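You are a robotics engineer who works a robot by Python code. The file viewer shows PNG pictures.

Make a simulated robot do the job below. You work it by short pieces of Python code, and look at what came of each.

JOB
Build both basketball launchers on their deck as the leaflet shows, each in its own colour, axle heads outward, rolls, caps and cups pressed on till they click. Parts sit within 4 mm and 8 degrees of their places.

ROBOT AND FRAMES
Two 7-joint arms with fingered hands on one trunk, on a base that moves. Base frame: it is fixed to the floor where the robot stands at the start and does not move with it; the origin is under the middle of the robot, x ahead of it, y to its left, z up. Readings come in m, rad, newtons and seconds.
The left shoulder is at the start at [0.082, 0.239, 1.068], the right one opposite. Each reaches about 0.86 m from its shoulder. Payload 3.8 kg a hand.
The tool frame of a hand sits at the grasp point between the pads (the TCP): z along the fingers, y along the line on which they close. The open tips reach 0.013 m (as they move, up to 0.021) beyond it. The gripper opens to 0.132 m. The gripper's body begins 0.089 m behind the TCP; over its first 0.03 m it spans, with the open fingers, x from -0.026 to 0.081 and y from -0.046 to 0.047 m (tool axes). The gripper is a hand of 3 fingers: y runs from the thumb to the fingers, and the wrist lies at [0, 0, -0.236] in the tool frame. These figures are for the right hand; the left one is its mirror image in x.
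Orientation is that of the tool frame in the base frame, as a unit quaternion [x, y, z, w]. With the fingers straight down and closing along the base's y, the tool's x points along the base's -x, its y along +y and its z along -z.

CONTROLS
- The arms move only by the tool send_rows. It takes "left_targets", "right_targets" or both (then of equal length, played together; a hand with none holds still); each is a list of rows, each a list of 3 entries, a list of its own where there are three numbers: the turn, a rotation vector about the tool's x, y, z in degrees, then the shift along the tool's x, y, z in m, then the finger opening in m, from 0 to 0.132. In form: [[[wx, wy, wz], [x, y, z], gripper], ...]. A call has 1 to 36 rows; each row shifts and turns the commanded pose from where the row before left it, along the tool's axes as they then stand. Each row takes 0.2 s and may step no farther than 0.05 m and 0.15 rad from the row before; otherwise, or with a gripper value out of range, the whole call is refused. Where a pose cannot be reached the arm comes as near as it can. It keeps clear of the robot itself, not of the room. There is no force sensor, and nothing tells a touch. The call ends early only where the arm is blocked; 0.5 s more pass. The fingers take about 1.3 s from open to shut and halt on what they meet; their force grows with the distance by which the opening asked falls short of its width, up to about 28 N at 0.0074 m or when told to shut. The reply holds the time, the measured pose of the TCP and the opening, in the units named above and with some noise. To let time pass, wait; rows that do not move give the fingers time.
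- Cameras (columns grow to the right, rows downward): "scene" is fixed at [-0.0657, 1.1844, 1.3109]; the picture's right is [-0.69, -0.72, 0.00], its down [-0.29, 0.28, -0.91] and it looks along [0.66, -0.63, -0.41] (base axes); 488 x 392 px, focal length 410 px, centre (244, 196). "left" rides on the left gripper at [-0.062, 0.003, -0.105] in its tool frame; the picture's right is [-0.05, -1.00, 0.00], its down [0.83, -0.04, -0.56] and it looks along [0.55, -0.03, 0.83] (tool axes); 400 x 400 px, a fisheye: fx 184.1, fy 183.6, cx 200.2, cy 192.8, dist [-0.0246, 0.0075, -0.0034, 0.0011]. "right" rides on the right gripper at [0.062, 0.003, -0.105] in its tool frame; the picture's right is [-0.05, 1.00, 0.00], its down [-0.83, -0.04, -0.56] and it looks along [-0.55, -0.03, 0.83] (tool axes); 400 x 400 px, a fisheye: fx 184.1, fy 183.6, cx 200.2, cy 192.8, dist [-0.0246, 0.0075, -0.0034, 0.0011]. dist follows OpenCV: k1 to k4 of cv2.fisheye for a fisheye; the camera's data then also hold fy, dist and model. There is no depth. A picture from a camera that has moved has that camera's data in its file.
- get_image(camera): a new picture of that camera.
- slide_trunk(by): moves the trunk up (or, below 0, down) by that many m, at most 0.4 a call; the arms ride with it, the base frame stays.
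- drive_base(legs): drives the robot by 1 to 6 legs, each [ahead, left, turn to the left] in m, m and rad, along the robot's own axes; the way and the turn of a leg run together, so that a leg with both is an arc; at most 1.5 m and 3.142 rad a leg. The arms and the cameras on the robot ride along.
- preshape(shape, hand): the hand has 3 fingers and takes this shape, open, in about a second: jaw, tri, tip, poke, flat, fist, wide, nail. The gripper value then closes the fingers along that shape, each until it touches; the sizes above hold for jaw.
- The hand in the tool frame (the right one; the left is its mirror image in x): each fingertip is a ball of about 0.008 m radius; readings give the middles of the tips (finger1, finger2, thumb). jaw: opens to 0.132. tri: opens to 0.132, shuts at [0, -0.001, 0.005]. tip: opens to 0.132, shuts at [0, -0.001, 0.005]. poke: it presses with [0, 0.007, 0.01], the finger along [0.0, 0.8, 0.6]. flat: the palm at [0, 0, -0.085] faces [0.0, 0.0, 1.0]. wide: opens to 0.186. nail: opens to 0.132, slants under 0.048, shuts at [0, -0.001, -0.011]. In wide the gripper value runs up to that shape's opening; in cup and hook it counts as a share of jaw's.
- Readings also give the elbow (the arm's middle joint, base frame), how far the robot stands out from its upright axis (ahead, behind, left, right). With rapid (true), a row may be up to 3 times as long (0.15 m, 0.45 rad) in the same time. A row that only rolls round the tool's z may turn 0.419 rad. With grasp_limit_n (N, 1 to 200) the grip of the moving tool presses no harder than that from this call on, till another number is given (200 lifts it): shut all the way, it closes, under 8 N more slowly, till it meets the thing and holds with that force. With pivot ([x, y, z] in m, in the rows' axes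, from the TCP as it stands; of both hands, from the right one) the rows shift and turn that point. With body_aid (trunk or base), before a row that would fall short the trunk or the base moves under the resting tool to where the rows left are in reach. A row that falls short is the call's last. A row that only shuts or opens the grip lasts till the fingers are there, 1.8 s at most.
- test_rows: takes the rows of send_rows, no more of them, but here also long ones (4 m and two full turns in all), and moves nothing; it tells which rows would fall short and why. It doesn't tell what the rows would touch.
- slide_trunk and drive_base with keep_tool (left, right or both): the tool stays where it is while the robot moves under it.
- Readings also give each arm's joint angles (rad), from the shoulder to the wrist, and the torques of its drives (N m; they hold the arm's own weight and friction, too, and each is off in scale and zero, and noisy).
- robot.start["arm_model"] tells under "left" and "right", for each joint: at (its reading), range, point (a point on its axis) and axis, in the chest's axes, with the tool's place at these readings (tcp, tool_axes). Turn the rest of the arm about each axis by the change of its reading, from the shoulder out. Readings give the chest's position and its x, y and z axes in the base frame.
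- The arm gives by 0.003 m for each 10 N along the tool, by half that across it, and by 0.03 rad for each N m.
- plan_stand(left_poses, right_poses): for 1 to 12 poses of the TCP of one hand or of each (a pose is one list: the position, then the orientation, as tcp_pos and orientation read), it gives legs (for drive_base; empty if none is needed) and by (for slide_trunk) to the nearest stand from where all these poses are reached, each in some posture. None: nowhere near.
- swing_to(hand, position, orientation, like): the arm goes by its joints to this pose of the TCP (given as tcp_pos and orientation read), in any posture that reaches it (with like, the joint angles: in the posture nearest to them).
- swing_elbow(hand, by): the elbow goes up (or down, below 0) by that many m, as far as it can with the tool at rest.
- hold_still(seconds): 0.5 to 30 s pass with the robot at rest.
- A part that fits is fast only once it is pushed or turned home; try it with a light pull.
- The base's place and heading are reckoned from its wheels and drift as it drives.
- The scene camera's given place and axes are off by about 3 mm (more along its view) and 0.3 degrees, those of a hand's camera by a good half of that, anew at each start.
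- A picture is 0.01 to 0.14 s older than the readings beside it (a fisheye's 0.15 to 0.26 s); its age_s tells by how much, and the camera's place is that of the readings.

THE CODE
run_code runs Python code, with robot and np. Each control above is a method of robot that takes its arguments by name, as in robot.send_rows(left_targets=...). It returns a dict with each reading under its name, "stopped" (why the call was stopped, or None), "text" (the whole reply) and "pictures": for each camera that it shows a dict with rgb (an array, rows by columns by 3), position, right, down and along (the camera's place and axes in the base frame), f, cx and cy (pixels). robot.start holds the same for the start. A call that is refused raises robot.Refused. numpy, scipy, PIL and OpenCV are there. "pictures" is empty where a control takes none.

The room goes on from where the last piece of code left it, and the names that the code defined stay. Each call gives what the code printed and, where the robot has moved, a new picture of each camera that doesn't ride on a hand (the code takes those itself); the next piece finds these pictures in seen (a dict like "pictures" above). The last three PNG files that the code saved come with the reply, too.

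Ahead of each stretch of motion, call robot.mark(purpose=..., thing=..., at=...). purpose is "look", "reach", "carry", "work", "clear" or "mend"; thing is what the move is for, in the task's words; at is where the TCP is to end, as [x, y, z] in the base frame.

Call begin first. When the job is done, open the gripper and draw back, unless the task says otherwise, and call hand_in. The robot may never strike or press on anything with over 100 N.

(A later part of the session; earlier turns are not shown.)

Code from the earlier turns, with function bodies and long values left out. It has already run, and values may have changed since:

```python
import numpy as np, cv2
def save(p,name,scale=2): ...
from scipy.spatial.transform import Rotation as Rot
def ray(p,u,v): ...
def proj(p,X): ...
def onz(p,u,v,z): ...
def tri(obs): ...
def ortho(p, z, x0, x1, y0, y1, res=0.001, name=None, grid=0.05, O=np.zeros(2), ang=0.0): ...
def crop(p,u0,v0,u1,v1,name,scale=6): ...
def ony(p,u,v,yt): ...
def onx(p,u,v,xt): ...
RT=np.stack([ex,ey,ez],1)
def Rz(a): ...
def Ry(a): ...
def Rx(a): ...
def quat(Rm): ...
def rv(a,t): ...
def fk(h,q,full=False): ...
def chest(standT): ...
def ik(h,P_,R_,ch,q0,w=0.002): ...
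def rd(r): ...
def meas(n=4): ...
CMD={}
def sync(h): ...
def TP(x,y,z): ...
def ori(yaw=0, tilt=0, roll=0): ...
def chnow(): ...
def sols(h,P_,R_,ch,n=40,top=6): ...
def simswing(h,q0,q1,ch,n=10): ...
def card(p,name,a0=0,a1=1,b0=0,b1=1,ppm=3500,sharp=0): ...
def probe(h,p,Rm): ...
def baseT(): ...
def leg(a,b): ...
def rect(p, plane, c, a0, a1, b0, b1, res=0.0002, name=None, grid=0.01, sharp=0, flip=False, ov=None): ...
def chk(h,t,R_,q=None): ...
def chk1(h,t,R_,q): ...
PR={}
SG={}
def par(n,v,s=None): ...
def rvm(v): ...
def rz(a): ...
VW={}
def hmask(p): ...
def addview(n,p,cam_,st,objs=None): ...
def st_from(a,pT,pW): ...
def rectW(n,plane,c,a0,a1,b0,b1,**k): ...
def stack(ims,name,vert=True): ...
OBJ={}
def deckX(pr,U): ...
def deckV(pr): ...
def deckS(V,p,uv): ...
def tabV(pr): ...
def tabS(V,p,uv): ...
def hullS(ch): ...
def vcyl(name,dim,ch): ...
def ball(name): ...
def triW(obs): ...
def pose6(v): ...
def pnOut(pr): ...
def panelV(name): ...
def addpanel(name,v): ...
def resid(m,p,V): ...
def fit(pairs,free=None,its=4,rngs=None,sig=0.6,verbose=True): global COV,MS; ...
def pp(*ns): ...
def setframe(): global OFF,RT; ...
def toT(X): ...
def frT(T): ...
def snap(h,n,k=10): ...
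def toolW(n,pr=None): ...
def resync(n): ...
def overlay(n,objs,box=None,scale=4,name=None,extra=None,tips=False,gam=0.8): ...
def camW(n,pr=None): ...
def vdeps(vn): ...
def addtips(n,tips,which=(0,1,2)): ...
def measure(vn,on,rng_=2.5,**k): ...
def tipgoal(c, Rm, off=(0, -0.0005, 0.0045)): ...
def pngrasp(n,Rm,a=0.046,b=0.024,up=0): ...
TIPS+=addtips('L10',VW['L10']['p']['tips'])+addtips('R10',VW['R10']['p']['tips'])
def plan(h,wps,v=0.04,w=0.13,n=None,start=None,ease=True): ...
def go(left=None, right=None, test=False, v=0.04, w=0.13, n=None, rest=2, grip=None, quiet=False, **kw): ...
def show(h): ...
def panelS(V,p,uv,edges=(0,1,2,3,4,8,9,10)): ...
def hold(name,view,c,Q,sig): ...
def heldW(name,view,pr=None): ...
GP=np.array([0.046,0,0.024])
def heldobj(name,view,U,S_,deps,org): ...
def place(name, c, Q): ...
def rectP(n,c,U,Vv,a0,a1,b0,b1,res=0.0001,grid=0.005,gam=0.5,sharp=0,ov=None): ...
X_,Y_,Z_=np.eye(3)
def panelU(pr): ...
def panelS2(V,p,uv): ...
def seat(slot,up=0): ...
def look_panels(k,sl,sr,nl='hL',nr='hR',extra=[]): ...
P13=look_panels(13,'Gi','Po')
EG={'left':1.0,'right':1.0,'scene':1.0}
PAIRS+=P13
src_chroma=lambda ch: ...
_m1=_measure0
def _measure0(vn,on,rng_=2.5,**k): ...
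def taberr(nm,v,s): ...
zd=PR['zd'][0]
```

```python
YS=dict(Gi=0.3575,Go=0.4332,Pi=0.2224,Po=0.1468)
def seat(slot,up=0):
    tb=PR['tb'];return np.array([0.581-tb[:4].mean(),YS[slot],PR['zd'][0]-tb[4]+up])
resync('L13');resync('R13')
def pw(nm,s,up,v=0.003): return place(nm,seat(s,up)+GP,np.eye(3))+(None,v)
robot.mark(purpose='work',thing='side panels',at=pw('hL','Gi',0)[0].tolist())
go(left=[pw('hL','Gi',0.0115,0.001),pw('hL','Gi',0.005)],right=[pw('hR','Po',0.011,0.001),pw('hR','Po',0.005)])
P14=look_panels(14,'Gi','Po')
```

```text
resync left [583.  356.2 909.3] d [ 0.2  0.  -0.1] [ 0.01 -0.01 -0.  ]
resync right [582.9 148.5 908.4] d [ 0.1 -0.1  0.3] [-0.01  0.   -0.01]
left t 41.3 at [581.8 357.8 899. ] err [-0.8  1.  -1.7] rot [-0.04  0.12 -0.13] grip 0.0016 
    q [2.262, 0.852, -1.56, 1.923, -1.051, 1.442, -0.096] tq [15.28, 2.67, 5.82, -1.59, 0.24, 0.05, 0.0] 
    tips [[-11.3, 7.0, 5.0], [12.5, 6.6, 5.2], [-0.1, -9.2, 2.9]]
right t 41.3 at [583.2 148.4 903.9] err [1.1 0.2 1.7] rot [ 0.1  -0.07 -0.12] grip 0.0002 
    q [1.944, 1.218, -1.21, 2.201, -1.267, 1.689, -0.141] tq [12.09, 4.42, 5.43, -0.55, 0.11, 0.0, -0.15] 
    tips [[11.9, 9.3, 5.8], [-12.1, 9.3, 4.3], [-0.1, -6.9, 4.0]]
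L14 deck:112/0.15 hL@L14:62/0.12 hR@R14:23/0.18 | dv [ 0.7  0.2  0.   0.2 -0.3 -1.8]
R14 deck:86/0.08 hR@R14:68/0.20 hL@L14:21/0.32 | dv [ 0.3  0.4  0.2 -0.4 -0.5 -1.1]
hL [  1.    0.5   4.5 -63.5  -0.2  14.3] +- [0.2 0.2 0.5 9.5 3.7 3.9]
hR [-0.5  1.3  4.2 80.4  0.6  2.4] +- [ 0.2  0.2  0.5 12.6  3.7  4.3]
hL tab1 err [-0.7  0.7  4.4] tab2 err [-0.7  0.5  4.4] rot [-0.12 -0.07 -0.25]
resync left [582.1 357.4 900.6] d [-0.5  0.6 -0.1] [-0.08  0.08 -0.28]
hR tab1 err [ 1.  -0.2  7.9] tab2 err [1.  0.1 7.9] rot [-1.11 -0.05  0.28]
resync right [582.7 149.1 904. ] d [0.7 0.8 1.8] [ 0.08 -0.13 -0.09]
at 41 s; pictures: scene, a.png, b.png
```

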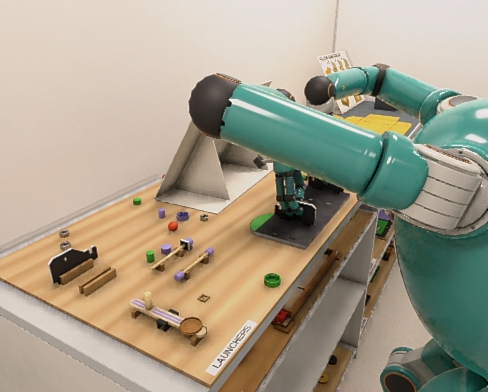

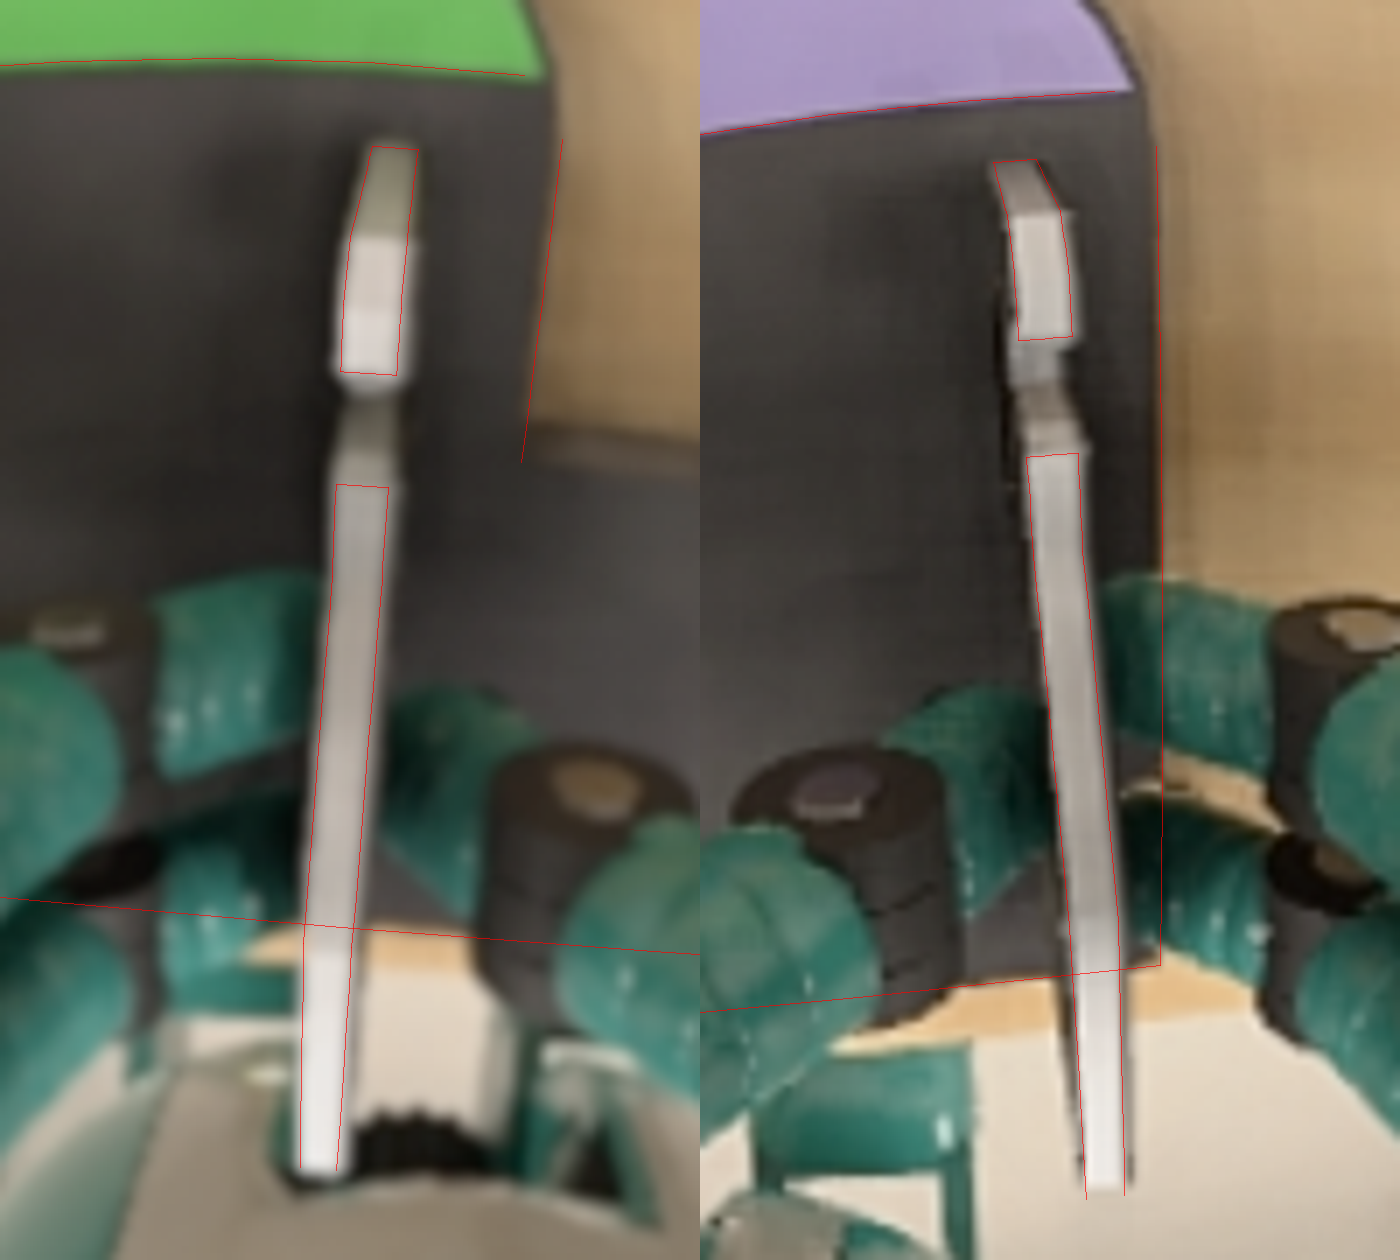

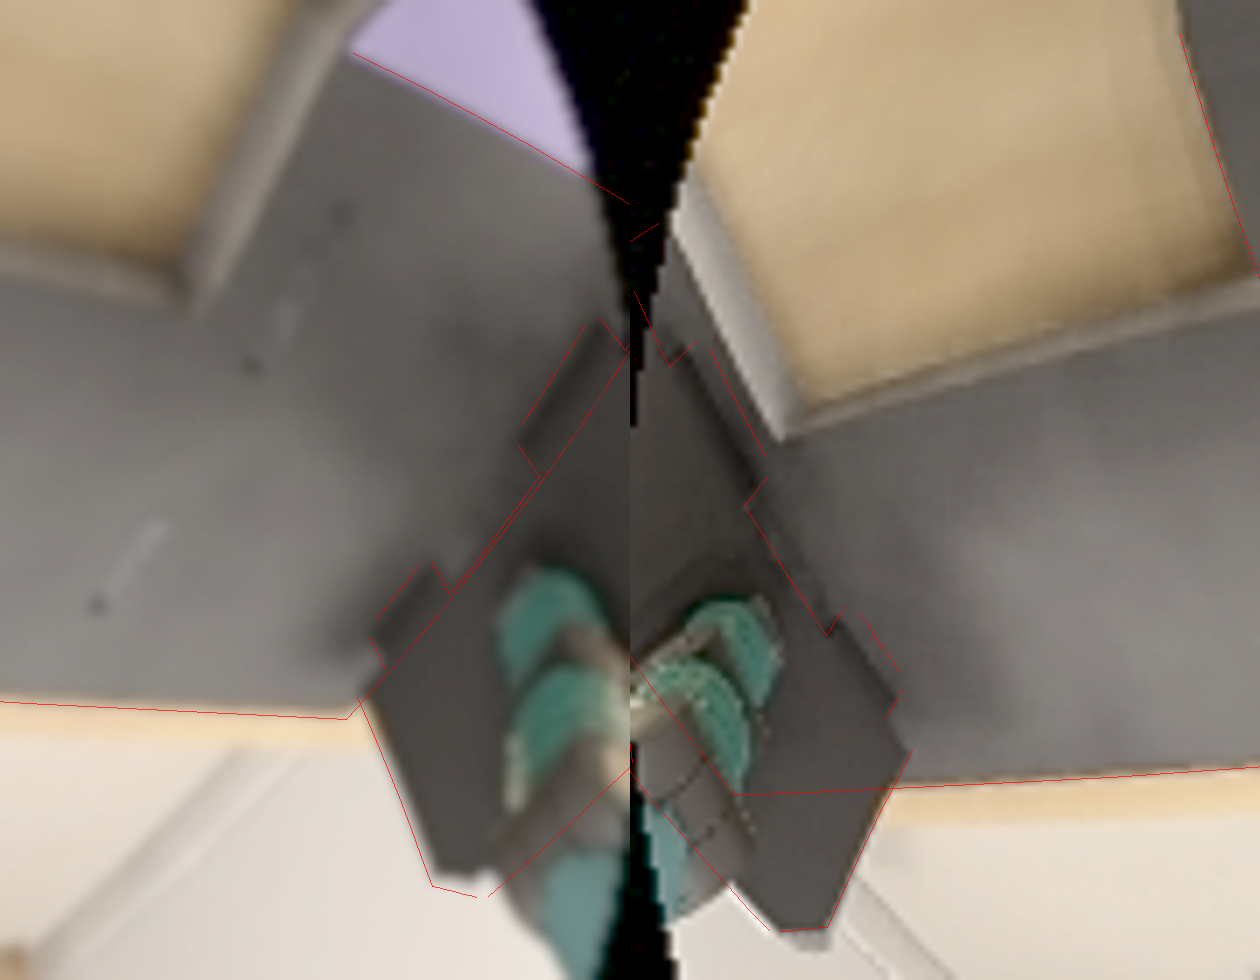

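```python
go(left=[pw('hL','Gi',0.003,0.002),pw('hL','Gi',-0.001,0.002)],right=[pw('hR','Po',0.0078,0.001),pw('hR','Po',0.003,0.002)])
P15=look_panels(15,'Gi','Po')
```

```text
left t 43.0 at [582.1 355.2 896. ] err [-0.8 -1.6  0.8] rot [0.44 0.12 0.17] grip 0.0016 
    q [2.253, 0.843, -1.566, 1.915, -1.056, 1.44, -0.091] tq [15.09, 3.18, 5.71, -1.65, 0.23, 0.01, -0.02] 
    tips [[-11.3, 7.0, 5.0], [12.5, 6.6, 5.2], [-0.1, -9.2, 2.9]]
right t 43.0 at [582.  146.9 897.8] err [ 0.2 -1.5 -1.3] rot [-0.09 -0.16 -0.05] grip 0.0002 
    q [1.925, 1.23, -1.208, 2.213, -1.279, 1.667, -0.141] tq [12.19, 3.44, 5.05, -0.82, 0.17, 0.01, -0.08] 
    tips [[11.9, 9.3, 5.8], [-12.1, 9.3, 4.3], [-0.1, -6.9, 4.0]]
L15 deck:111/0.18 hL@L15:65/0.17 hR@R15:21/0.07 | dv [ 0.5  1.5 -0.6  0.8 -0.9  1.5]
R15 deck:88/0.15 hR@R15:65/0.14 hL@L15:23/0.29 | dv [ 0.5  1.4 -0.2  1.1 -0.4  0.8]
hL [  0.9   0.7   3.7 -53.9  -0.7   7.3] +- [0.2 0.2 0.4 9.8 3.7 4.1]
hR [ -0.7   0.6   5.2 100.7  -0.3  -6.1] +- [ 0.2  0.2  0.5 12.4  3.8  4.4]
hL tab1 err [ 0.3  1.3 -0. ] tab2 err [ 0.3  1.1 -0.1] rot [ 0.94  0.06 -0.12]
resync left [582.9 357.2 895.4] d [-0.   0.4  0.3] [0.39 0.08 0.28]
hR tab1 err [0.  1.6 0.2] tab2 err [0.  1.1 0.4] rot [ 1.09 -0.22 -0.53]
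resync right [582.  148.6 897.6] d [ 0.2  0.1 -1.6] [-0.08 -0.14 -0.05]
at 43 s; pictures: scene, a.png, b.png
```

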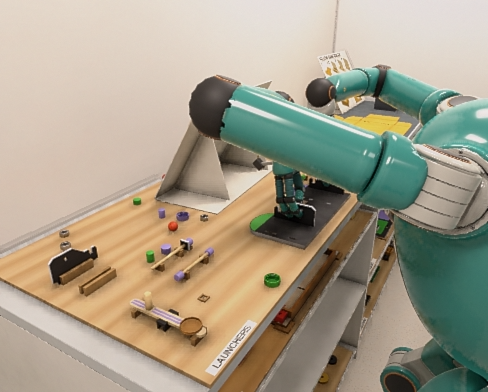

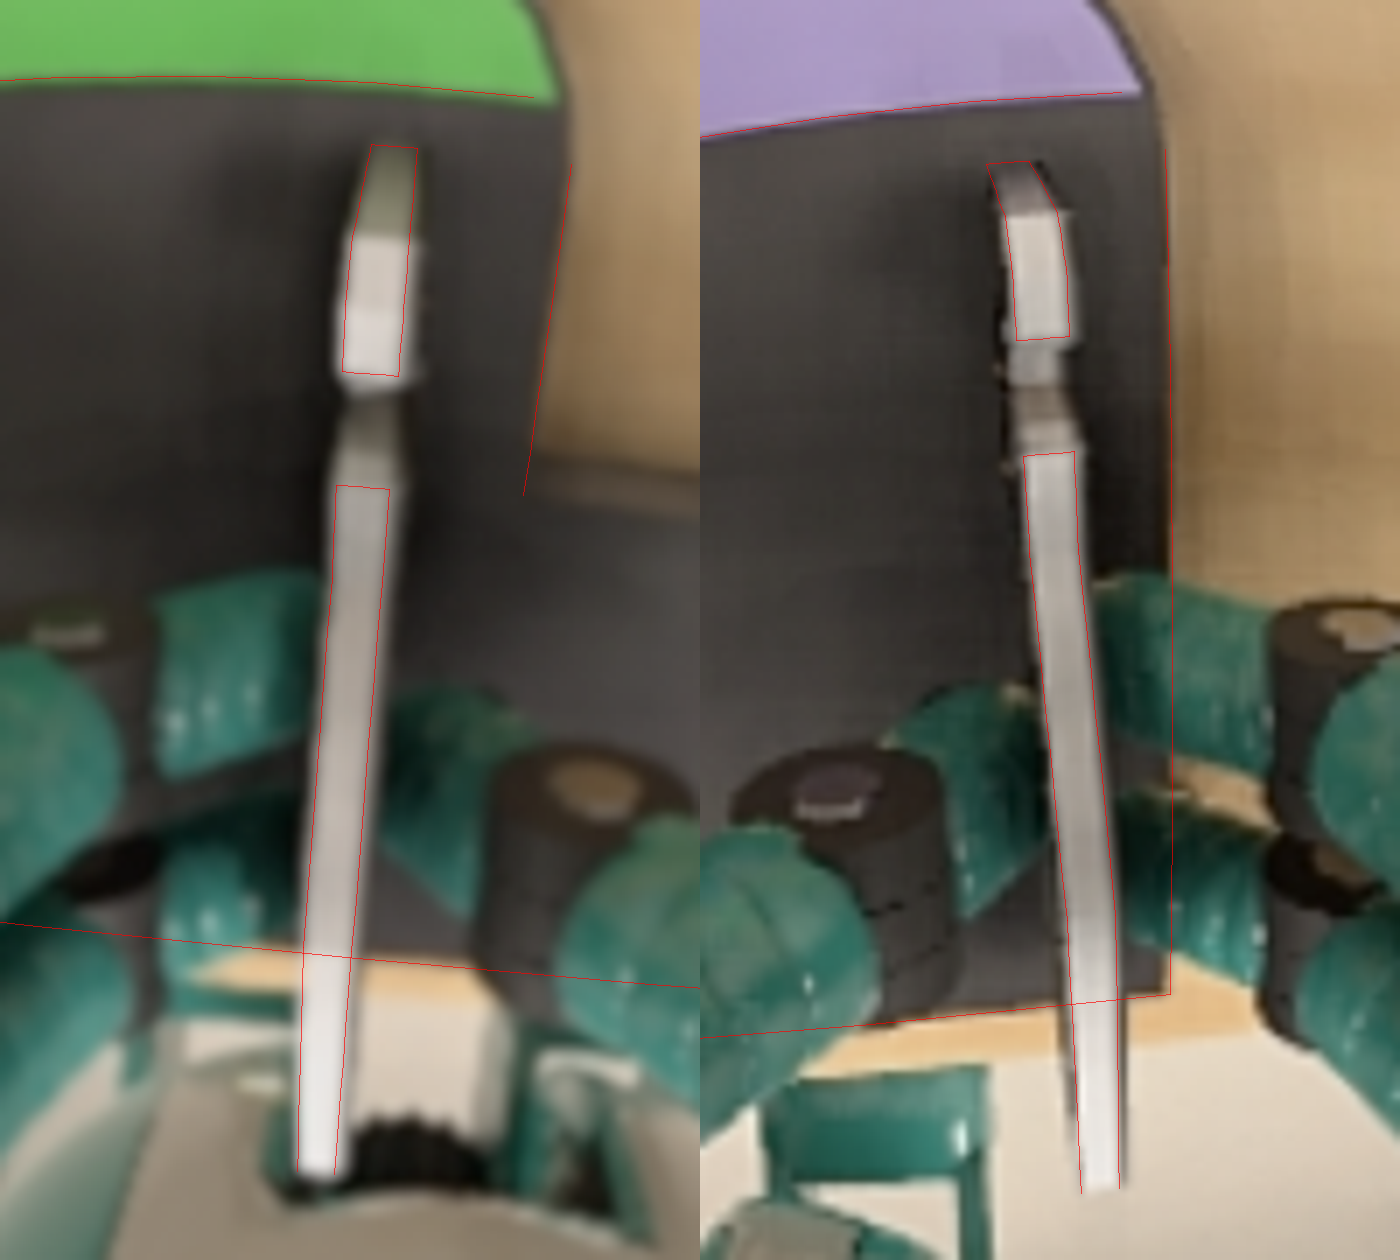

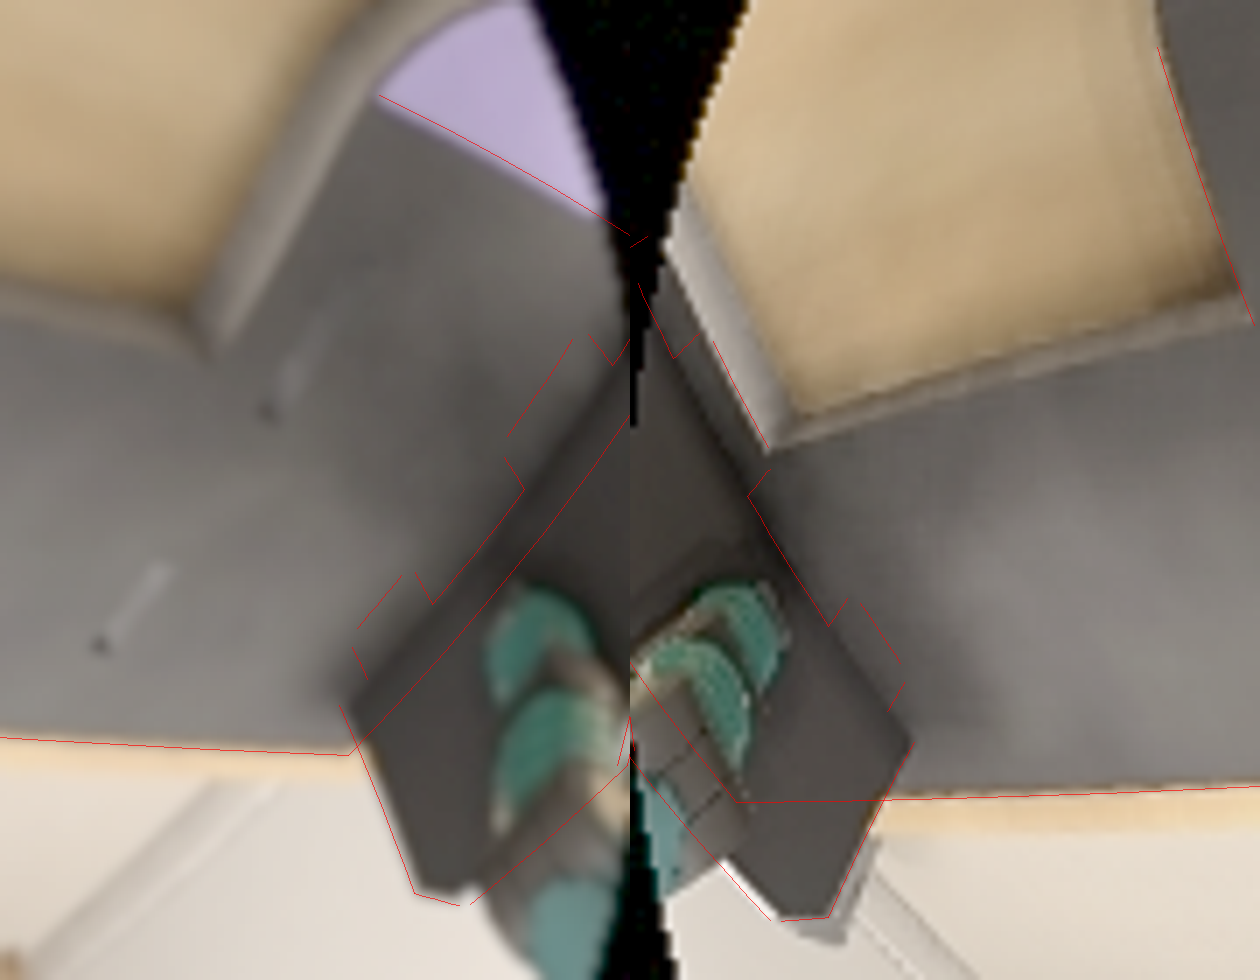

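```python
def rel(h,d,g=None,v=None):
    w=(CMD[h][0]+RT@np.array(d,float),None,g);return w if v is None else w+(v,)
robot.mark(purpose='work',thing='side panels',at=CMD['left'][0].tolist())
go(left=[rel('left',[0,0,-0.0025],None,0.001)],right=[rel('right',[0,0,-0.003],None,0.001)],rest=1)
robot.mark(purpose='clear',thing='side panels',at=(CMD['left'][0]+[0,0,0.06]).tolist())
go(left=[rel('left',[0,0,0.002])],right=[rel('right',[0,0,0.0025])],n=1,grip={'left':0.03,'right':0.03},rest=0,quiet=True)
go(left=[rel('left',[0,0,0.05])],right=[rel('right',[0,0,0.05])],v=0.025)
snap('left','L16');snap('right','R16')
for n,s in(('qGi','Gi'),('qPo','Po')): addpanel(n,np.r_[seat(s),0,0,0]);SG[n][1][:]=[0.001,0.001,0.001,0.1,0.005,0.02]
P16=[(v,o) for v in('L16','R16') for o in('deck','qGi','qPo')]+[('L16','cupG')]
fit(P16,free=lambda n:n in('qGi','qPo','v_L16','v_R16'),its=4,rngs=[4,3,2,1.5]);pp('qGi','qPo')
overlay('L16',['deck','qGi','qPo'],(0,0,400,310),3,'a.png');overlay('R16',['deck','qGi','qPo'],(0,0,400,310),3,'b.png');
```

```text
left t 44.3 at [582.  355.1 895.7] err [-0.8 -2.1  2.8] rot [ 0.05  0.05 -0.12] grip 0.0017 
    q [2.253, 0.841, -1.566, 1.915, -1.058, 1.44, -0.091] tq [13.98, 2.65, 4.66, -1.17, 0.03, -0.11, 0.0] 
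    tips [[-11.3, 7.0, 5.0], [12.0, 8.4, 5.1], [-0.1, -9.2, 2.9]]
right t 44.3 at [582.1 147.  897.5] err [ 0.  -1.6  2.9] rot [-0.03 -0.13  0.  ] grip 0.0002 
    q [1.923, 1.23, -1.208, 2.213, -1.281, 1.667, -0.14] tq [10.72, 3.21, 3.61, -0.36, -0.02, -0.25, -0.11] 
    tips [[11.9, 9.3, 5.8], [-12.1, 9.3, 4.3], [-0.1, -6.9, 4.0]]
left t 47.1 at [582.6 357.7 944.3] err [-0.3  0.5 -0.6] rot [ 0.03 -0.07 -0.12] grip 0.0308 
    q [2.32, 0.866, -1.515, 1.887, -0.974, 1.52, -0.101] tq [15.58, 2.63, 5.92, -1.97, 0.24, 0.0, 0.03] 
    tips [[-12.0, 23.2, 5.4], [11.9, 22.6, 5.0], [0.0, -24.0, 4.3]]
right t 47.1 at [582.6 147.9 948.5] err [ 0.6 -0.7  1.4] rot [-0.02 -0.02 -0.12] grip 0.0302 
    q [2.023, 1.246, -1.173, 2.173, -1.161, 1.733, -0.152] tq [12.79, 2.65, 4.89, -1.53, 0.22, -0.04, 0.01] 
    tips [[12.5, 23.2, 5.7], [-12.1, 23.3, 4.6], [0.6, -24.2, 3.8]]
L16 deck:127/0.15 qGi:79/0.15 qPo:42/0.16 cupG:24/0.46 | dv [ 0.1  0.6 -0.4  0.5 -0.7  2.4]
R16 deck:123/0.15 qGi:39/0.08 qPo:79/0.20 | dv [ 0.5  1.  -0.1  1.2 -0.8  0.9]
qGi [535.1 358.1 868.5   3.8   0.5  -0. ] +- [ 0.3  0.6  0.4 10.9  4.3  4.5]
qPo [534.5 146.9 868.1  -9.    0.1  -1.6] +- [ 0.3  0.7  0.5 12.5  4.4  4.5]
at 47 s; pictures: scene, a.png, b.png
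```

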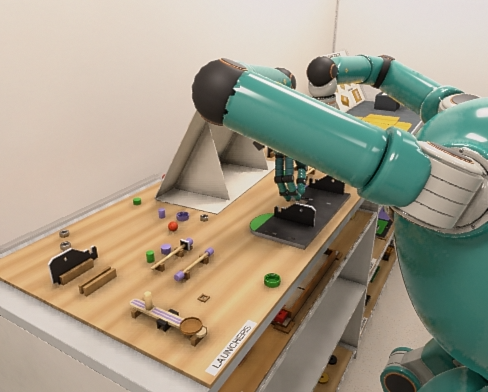

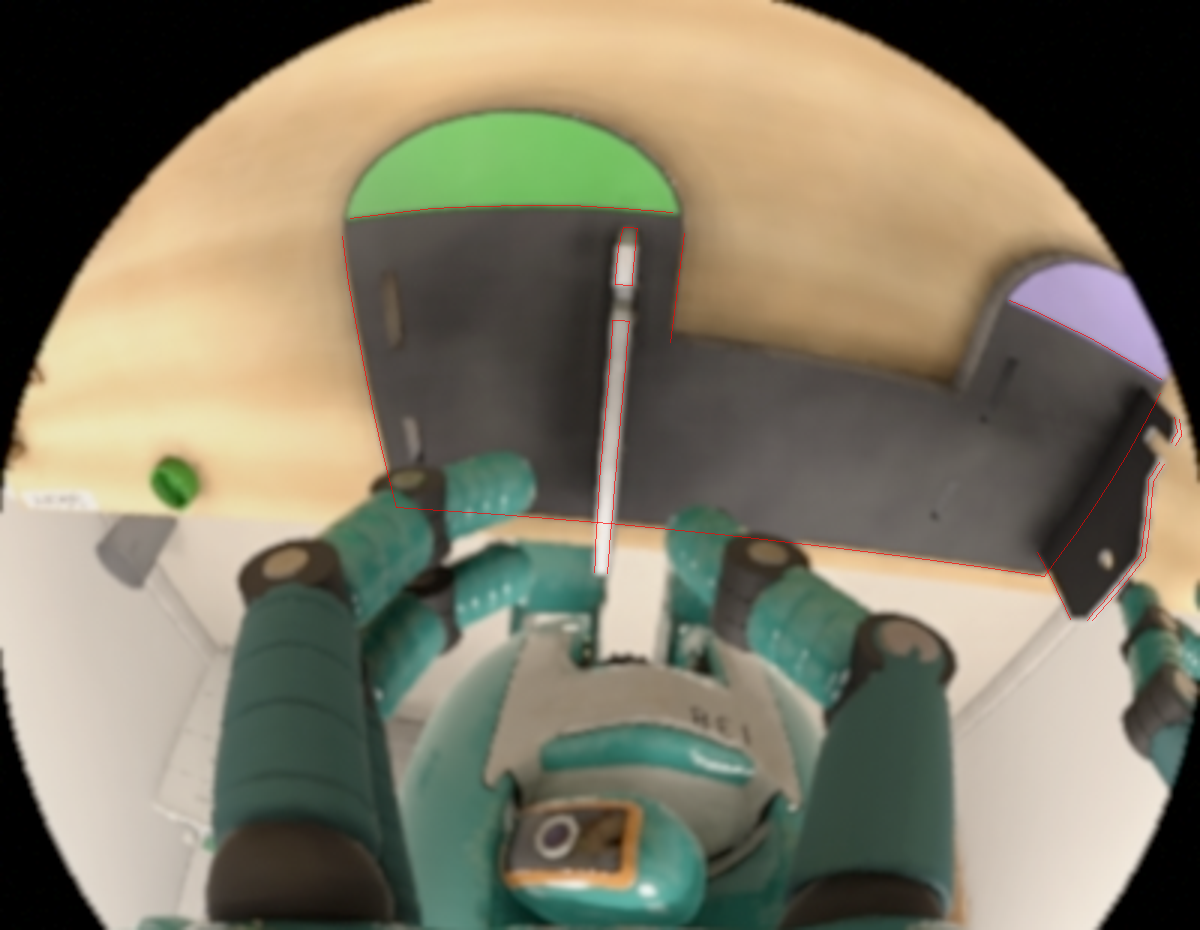

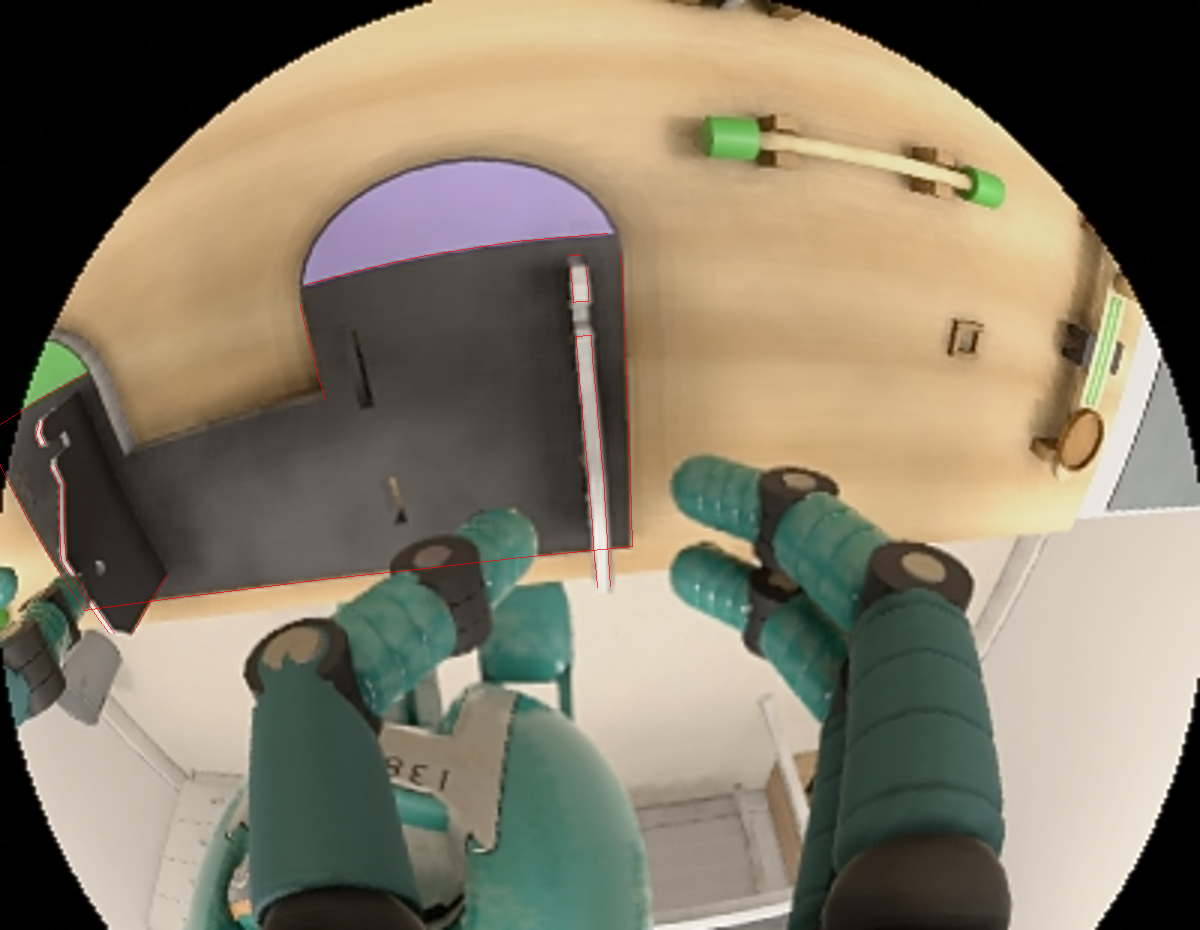

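```python
resync('L16');resync('R16')
def yawed(Rm,a): return RT@Rz(a)@RT.T@Rm
RL=ori(-90,0,15);RR_=ori(90,0,8)
WL=[(TP(0.70,0.60,0.975),yawed(RL,45),None),(pngrasp('pL2',RL,up=0.05)+RT@[-0.004,0,0],RL,0.03),(pngrasp('pL2',RL),RL,0.03,0.02)]
WR=[(TP(0.70,-0.03,0.975),yawed(RR_,45),None),(pngrasp('pR2',RR_,up=0.05)+RT@[-0.004,0,0],RR_,0.03),(pngrasp('pR2',RR_),RR_,0.03,0.02)]
def wide(n,s=0.002): SG['v_'+n][1][:3]=s
if go(left=WL,right=WR,test=True):
    robot.mark(purpose='reach',thing='side panels',at=WL[-1][0].tolist())
    go(left=WL,right=WR)
    snap('left','L17');snap('right','R17')
    P17=[('L17','pL2'),('L17','tab'),('R17','pR2'),('R17','tab')]
    fit(P17,free=lambda n:n in('v_L17','v_R17'),its=4,rngs=[4,3,2,1.5])
    for n,o in(('L17','pL2'),('R17','pR2')):
        tp,Rm=toolW(n);c,Q=pose6(PR[o]);print(n,tp,'tips mid in panel',Q.T@(tp+Rm@[0,-.0005,.0045]-c),'y axis',Q.T@Rm[:,1])
    stack([overlay('L17',['pL2','tab'],(20,20,380,260),3,tips=True),overlay('R17',['pR2','tab'],(20,20,380,260),3,tips=True)],'a.png')
```

```text
resync left [582.8 357.3 943.8] d [-0.1  0.2 -1.1] [-0.04 -0.08  0.07]
resync right [582.8 148.5 947.9] d [ 0.8 -0.   0.8] [-0.03  0.01 -0.05]
19 rows: ['every row is in reach']
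left t 51.0 at [861.8 746.2 896.9] err [ 2.6 -3.6  0.7] rot [-0.01 -0.3  -0.06] grip 0.031 
    q [2.009, 1.155, -1.525, 0.979, -1.592, 1.595, -2.873] tq [17.32, 4.24, 4.98, -1.57, -0.11, 0.03, -0.03] 
    tips [[-12.0, 23.2, 5.4], [11.9, 22.6, 5.0], [0.0, -24.0, 4.3]]
right t 51.0 at [856.  -83.  897.8] err [ 0.  -1.  -1.2] rot [0.21 0.09 0.22] grip 0.0302 
    q [1.897, 1.133, -1.267, 0.759, -1.368, 1.635, 0.056] tq [16.91, 5.57, 3.46, -0.18, 0.05, 0.0, -0.11] 
    tips [[12.5, 23.2, 5.7], [-12.1, 23.3, 4.6], [0.6, -24.2, 3.8]]
L17 pL2:102/0.20 tab:28/0.22 | dv [-0.4  0.2  0.6  0.6  1.9  0.1]
R17 pR2:95/0.17 tab:10/0.32 | dv [-0.5 -0.5  0.2 -0.  -0.8 -0.1]
L17 [0.8613 0.7471 0.8972] tips mid in panel [0.0486 0.0021 0.025 ] y axis [0.0044 1.     0.0051]
R17 [ 0.8553 -0.083   0.8978] tips mid in panel [ 0.047  -0.0007  0.0228] y axis [ 0.0095 -0.9999  0.0044]
at 51 s; pictures: scene, a.png
```

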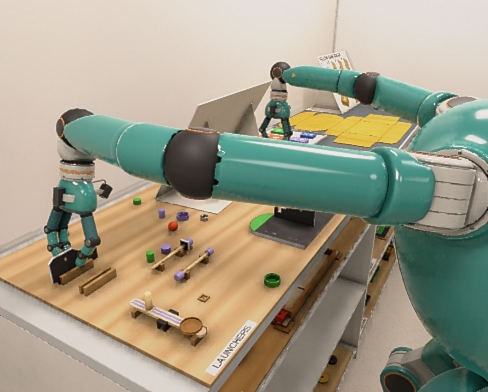

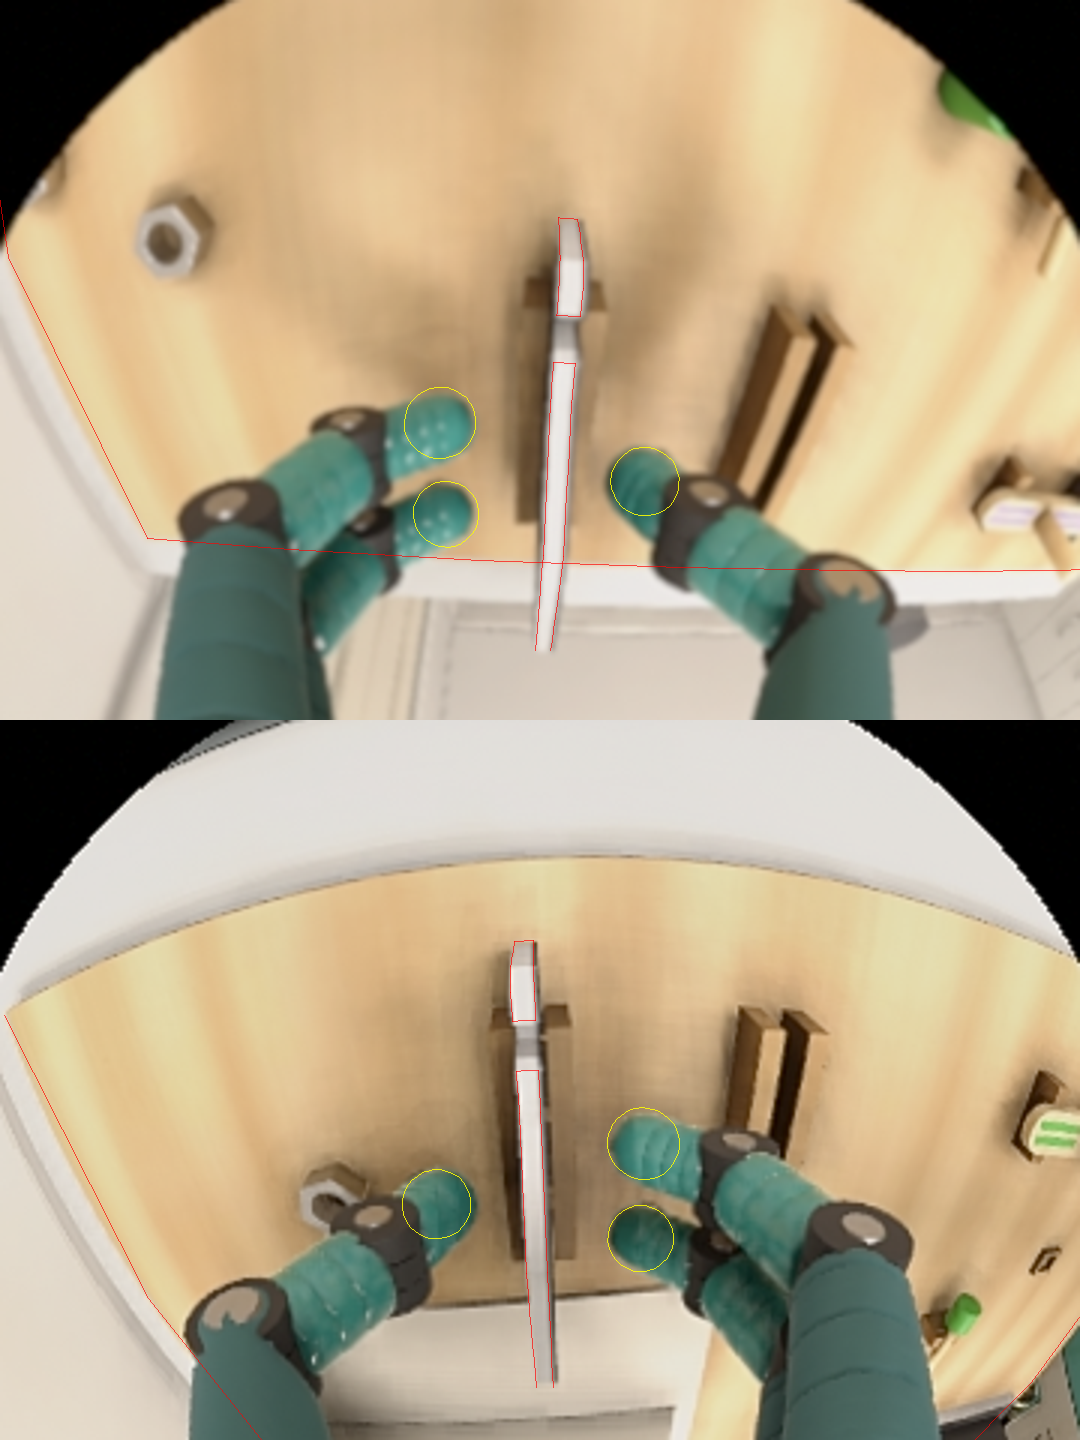

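```python
resync('L17');resync('R17')
go(left=[(pngrasp('pL2',RL),RL,None)],right=[(pngrasp('pR2',RR_),RR_,None)],n=2,grip={'left':0,'right':0},grasp_limit_n=20)
snap('left','L18');snap('right','R18')
for nm,v,o in(('hL2','L18','pL2'),('hR2','R18','pR2')):
    c,Q=pose6(PR[o]);hold(nm,v,c+Q@GP,Q,[0.001,0.003,0.001,0.1,0.004,0.03])
PR['hL2'][3]=-0.04;PR['hR2'][1]+=0.001;PR['hR2'][3]=0.06
fit([('L18',heldobj('hL2','L18',panelU,panelS2,['pn','tb'],GP)),('R18',heldobj('hR2','R18',panelU,panelS2,['pn','tb'],GP)),('L18','tab'),('R18','tab')],free=lambda n:n in('hL2','hR2','v_L18','v_R18'),its=4,rngs=[4,3,2,1.5]);pp('hL2','hR2')
stack([overlay('L18',['hL2@L18'],(150,70,250,250),6,tips=True),overlay('R18',['hR2@R18'],(150,70,250,250),6,tips=True)],'c.png',False)
resync('L18');resync('R18')
pl,pr_=toT(CMD['left'][0]),toT(CMD['right'][0])
UP=0.017
WL=[(frT(pl+[0,0,0.03]),None,None,0.02),(frT(pl+[-0.03,-0.02,0.07]),yawed(RL,10),None),pw('hL2','Go',0.075,0.04),pw('hL2','Go',UP,0.02)]
WR=[(frT(pr_+[0,0,0.03]),None,None,0.02),(frT(pr_+[-0.04,0.0,0.07]),yawed(RR_,8),None),(TP(0.68,0.0,0.975),yawed(RR_,50),None),pw('hR2','Pi',0.075,0.04),pw('hR2','Pi',UP,0.02)]
WL[2]=(WL[2][0]+RT@[0.005,0.01,0],)+WL[2][1:];WR[3]=(WR[3][0]+RT@[0.005,-0.01,0],)+WR[3][1:]
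if abs(PR['hL2'][3])<0.15 and abs(PR['hR2'][3])<0.15 and go(left=WL,right=WR,test=True):
    robot.mark(purpose='carry',thing='side panels',at=WL[-1][0].tolist())
    go(left=WL,right=WR)
    P19=look_panels(19,'Go','Pi','hL2','hR2',extra=[('L19','qGi'),('R19','qPo')])
```

```text
resync left [861.3 747.1 897.2] d [ 2.1 -2.6  1. ] [ 0.1  -0.18 -0.09]
resync right [855.3 -83.  897.8] d [-0.6 -1.  -1.2] [0.22 0.05 0.22]
left t 53.6 at [859.4 749.8 895.3] err [ 0.2  0.1 -0.9] rot [-0.01 -0.3  -0.06] grip 0.0024 
    q [2.005, 1.166, -1.524, 0.99, -1.59, 1.592, -2.875] tq [16.85, 4.51, 4.85, -1.33, -0.13, 0.09, 0.0] 
    tips [[-11.8, 6.9, 5.0], [11.7, 6.9, 4.9], [0.3, -8.7, 3.0]]
right t 53.6 at [855.7 -82.8 898.4] err [-0.2 -0.8 -0.6] rot [ 0.12  0.05 -0.2 ] grip 0.0016 
    q [1.899, 1.133, -1.267, 0.764, -1.368, 1.635, 0.068] tq [16.54, 6.55, 3.58, 0.37, 0.11, -0.13, -0.14] 
    tips [[11.9, 7.1, 4.7], [-12.3, 7.6, 5.1], [0.2, -8.9, 3.0]]
L18 hL2@L18:66/0.15 tab:31/0.20 | dv [-0.3  0.5  0.8  0.7  1.6 -0.6]
R18 hR2@R18:56/0.13 tab:12/0.20 | dv [ 0.3  0.1  0.2 -0.  -0.9 -0. ]
hL2 [ -0.4  -0.    4.1 -34.5  -0.2  -5.2] +- [ 0.2  0.2  0.9 11.8  3.8  4.6]
hR2 [ 0.1 -0.8  4.  41.9  0.1 -3.9] +- [ 0.3  0.3  0.9 12.7  4.   5. ]
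resync left [859.3 750.7 896.5] d [0.1 1.  0.3] [ 0.04 -0.18 -0.14]
resync right [856.9 -82.1 898.6] d [ 0.9 -0.1 -0.4] [ 0.19  0.03 -0.27]
22 rows: ['every row is in reach']
left t 58.2 at [580.8 433.5 913.2] err [-0.7  0.5 -0. ] rot [-0.04  0.24 -0.42] grip 0.0023 
    q [2.225, 1.108, -1.529, 2.063, -1.052, 1.491, -0.19] tq [13.81, 2.67, 5.69, -1.78, 0.23, 0.07, -0.04] 
    tips [[-11.8, 6.9, 5.0], [11.7, 6.9, 4.9], [0.3, -8.7, 3.0]]
right t 58.2 at [580.3 221.6 912.9] err [-1.  -0.3 -0.3] rot [-0.25  0.    0.22] grip 0.0014 
    q [2.018, 1.014, -1.222, 2.122, -1.243, 1.649, -0.009] tq [13.45, 4.03, 5.28, -0.66, 0.21, 0.01, -0.1] 
    tips [[11.9, 7.1, 4.7], [-12.3, 7.6, 5.1], [-0.1, -7.8, 2.4]]
L19 deck:81/0.18 hL2@L19:50/0.12 hR2@R19:34/0.18 qGi:73/0.15 | dv [0.  0.1 0.9 1.  0.3 1.6]
R19 deck:97/0.20 hR2@R19:40/0.13 hL2@L19:32/0.06 qPo:57/0.10 | dv [ 0.3  1.7 -0.   1.1 -0.5  1.8]
hL2 [ -0.8   0.    3.9 -53.9  -0.2   6.8] +- [0.2 0.2 0.5 9.7 3.5 3.8]
hR2 [ 0.2 -0.8  4.4 65.2  2.4 -1.1] +- [ 0.2  0.2  0.4 10.8  3.6  5.1]
hL2 tab1 err [-0.5 -0.7 18.4] tab2 err [-0.5 -0.3 18.1] rot [-1.13  0.25  0.46]
resync left [580.6 433.1 914.4] d [-0.9  0.1  1.2] [-0.02  0.26 -0.24]
hR2 tab1 err [-1.2  1.8 15.5] tab2 err [-1.2  2.2 15.4] rot [1.15 0.03 0.42]
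resync right [579.9 223.2 912.1] d [-1.3  1.4 -1.1] [-0.18 -0.12  0.27]
at 58 s; pictures: scene, c.png, a.png, b.png
```

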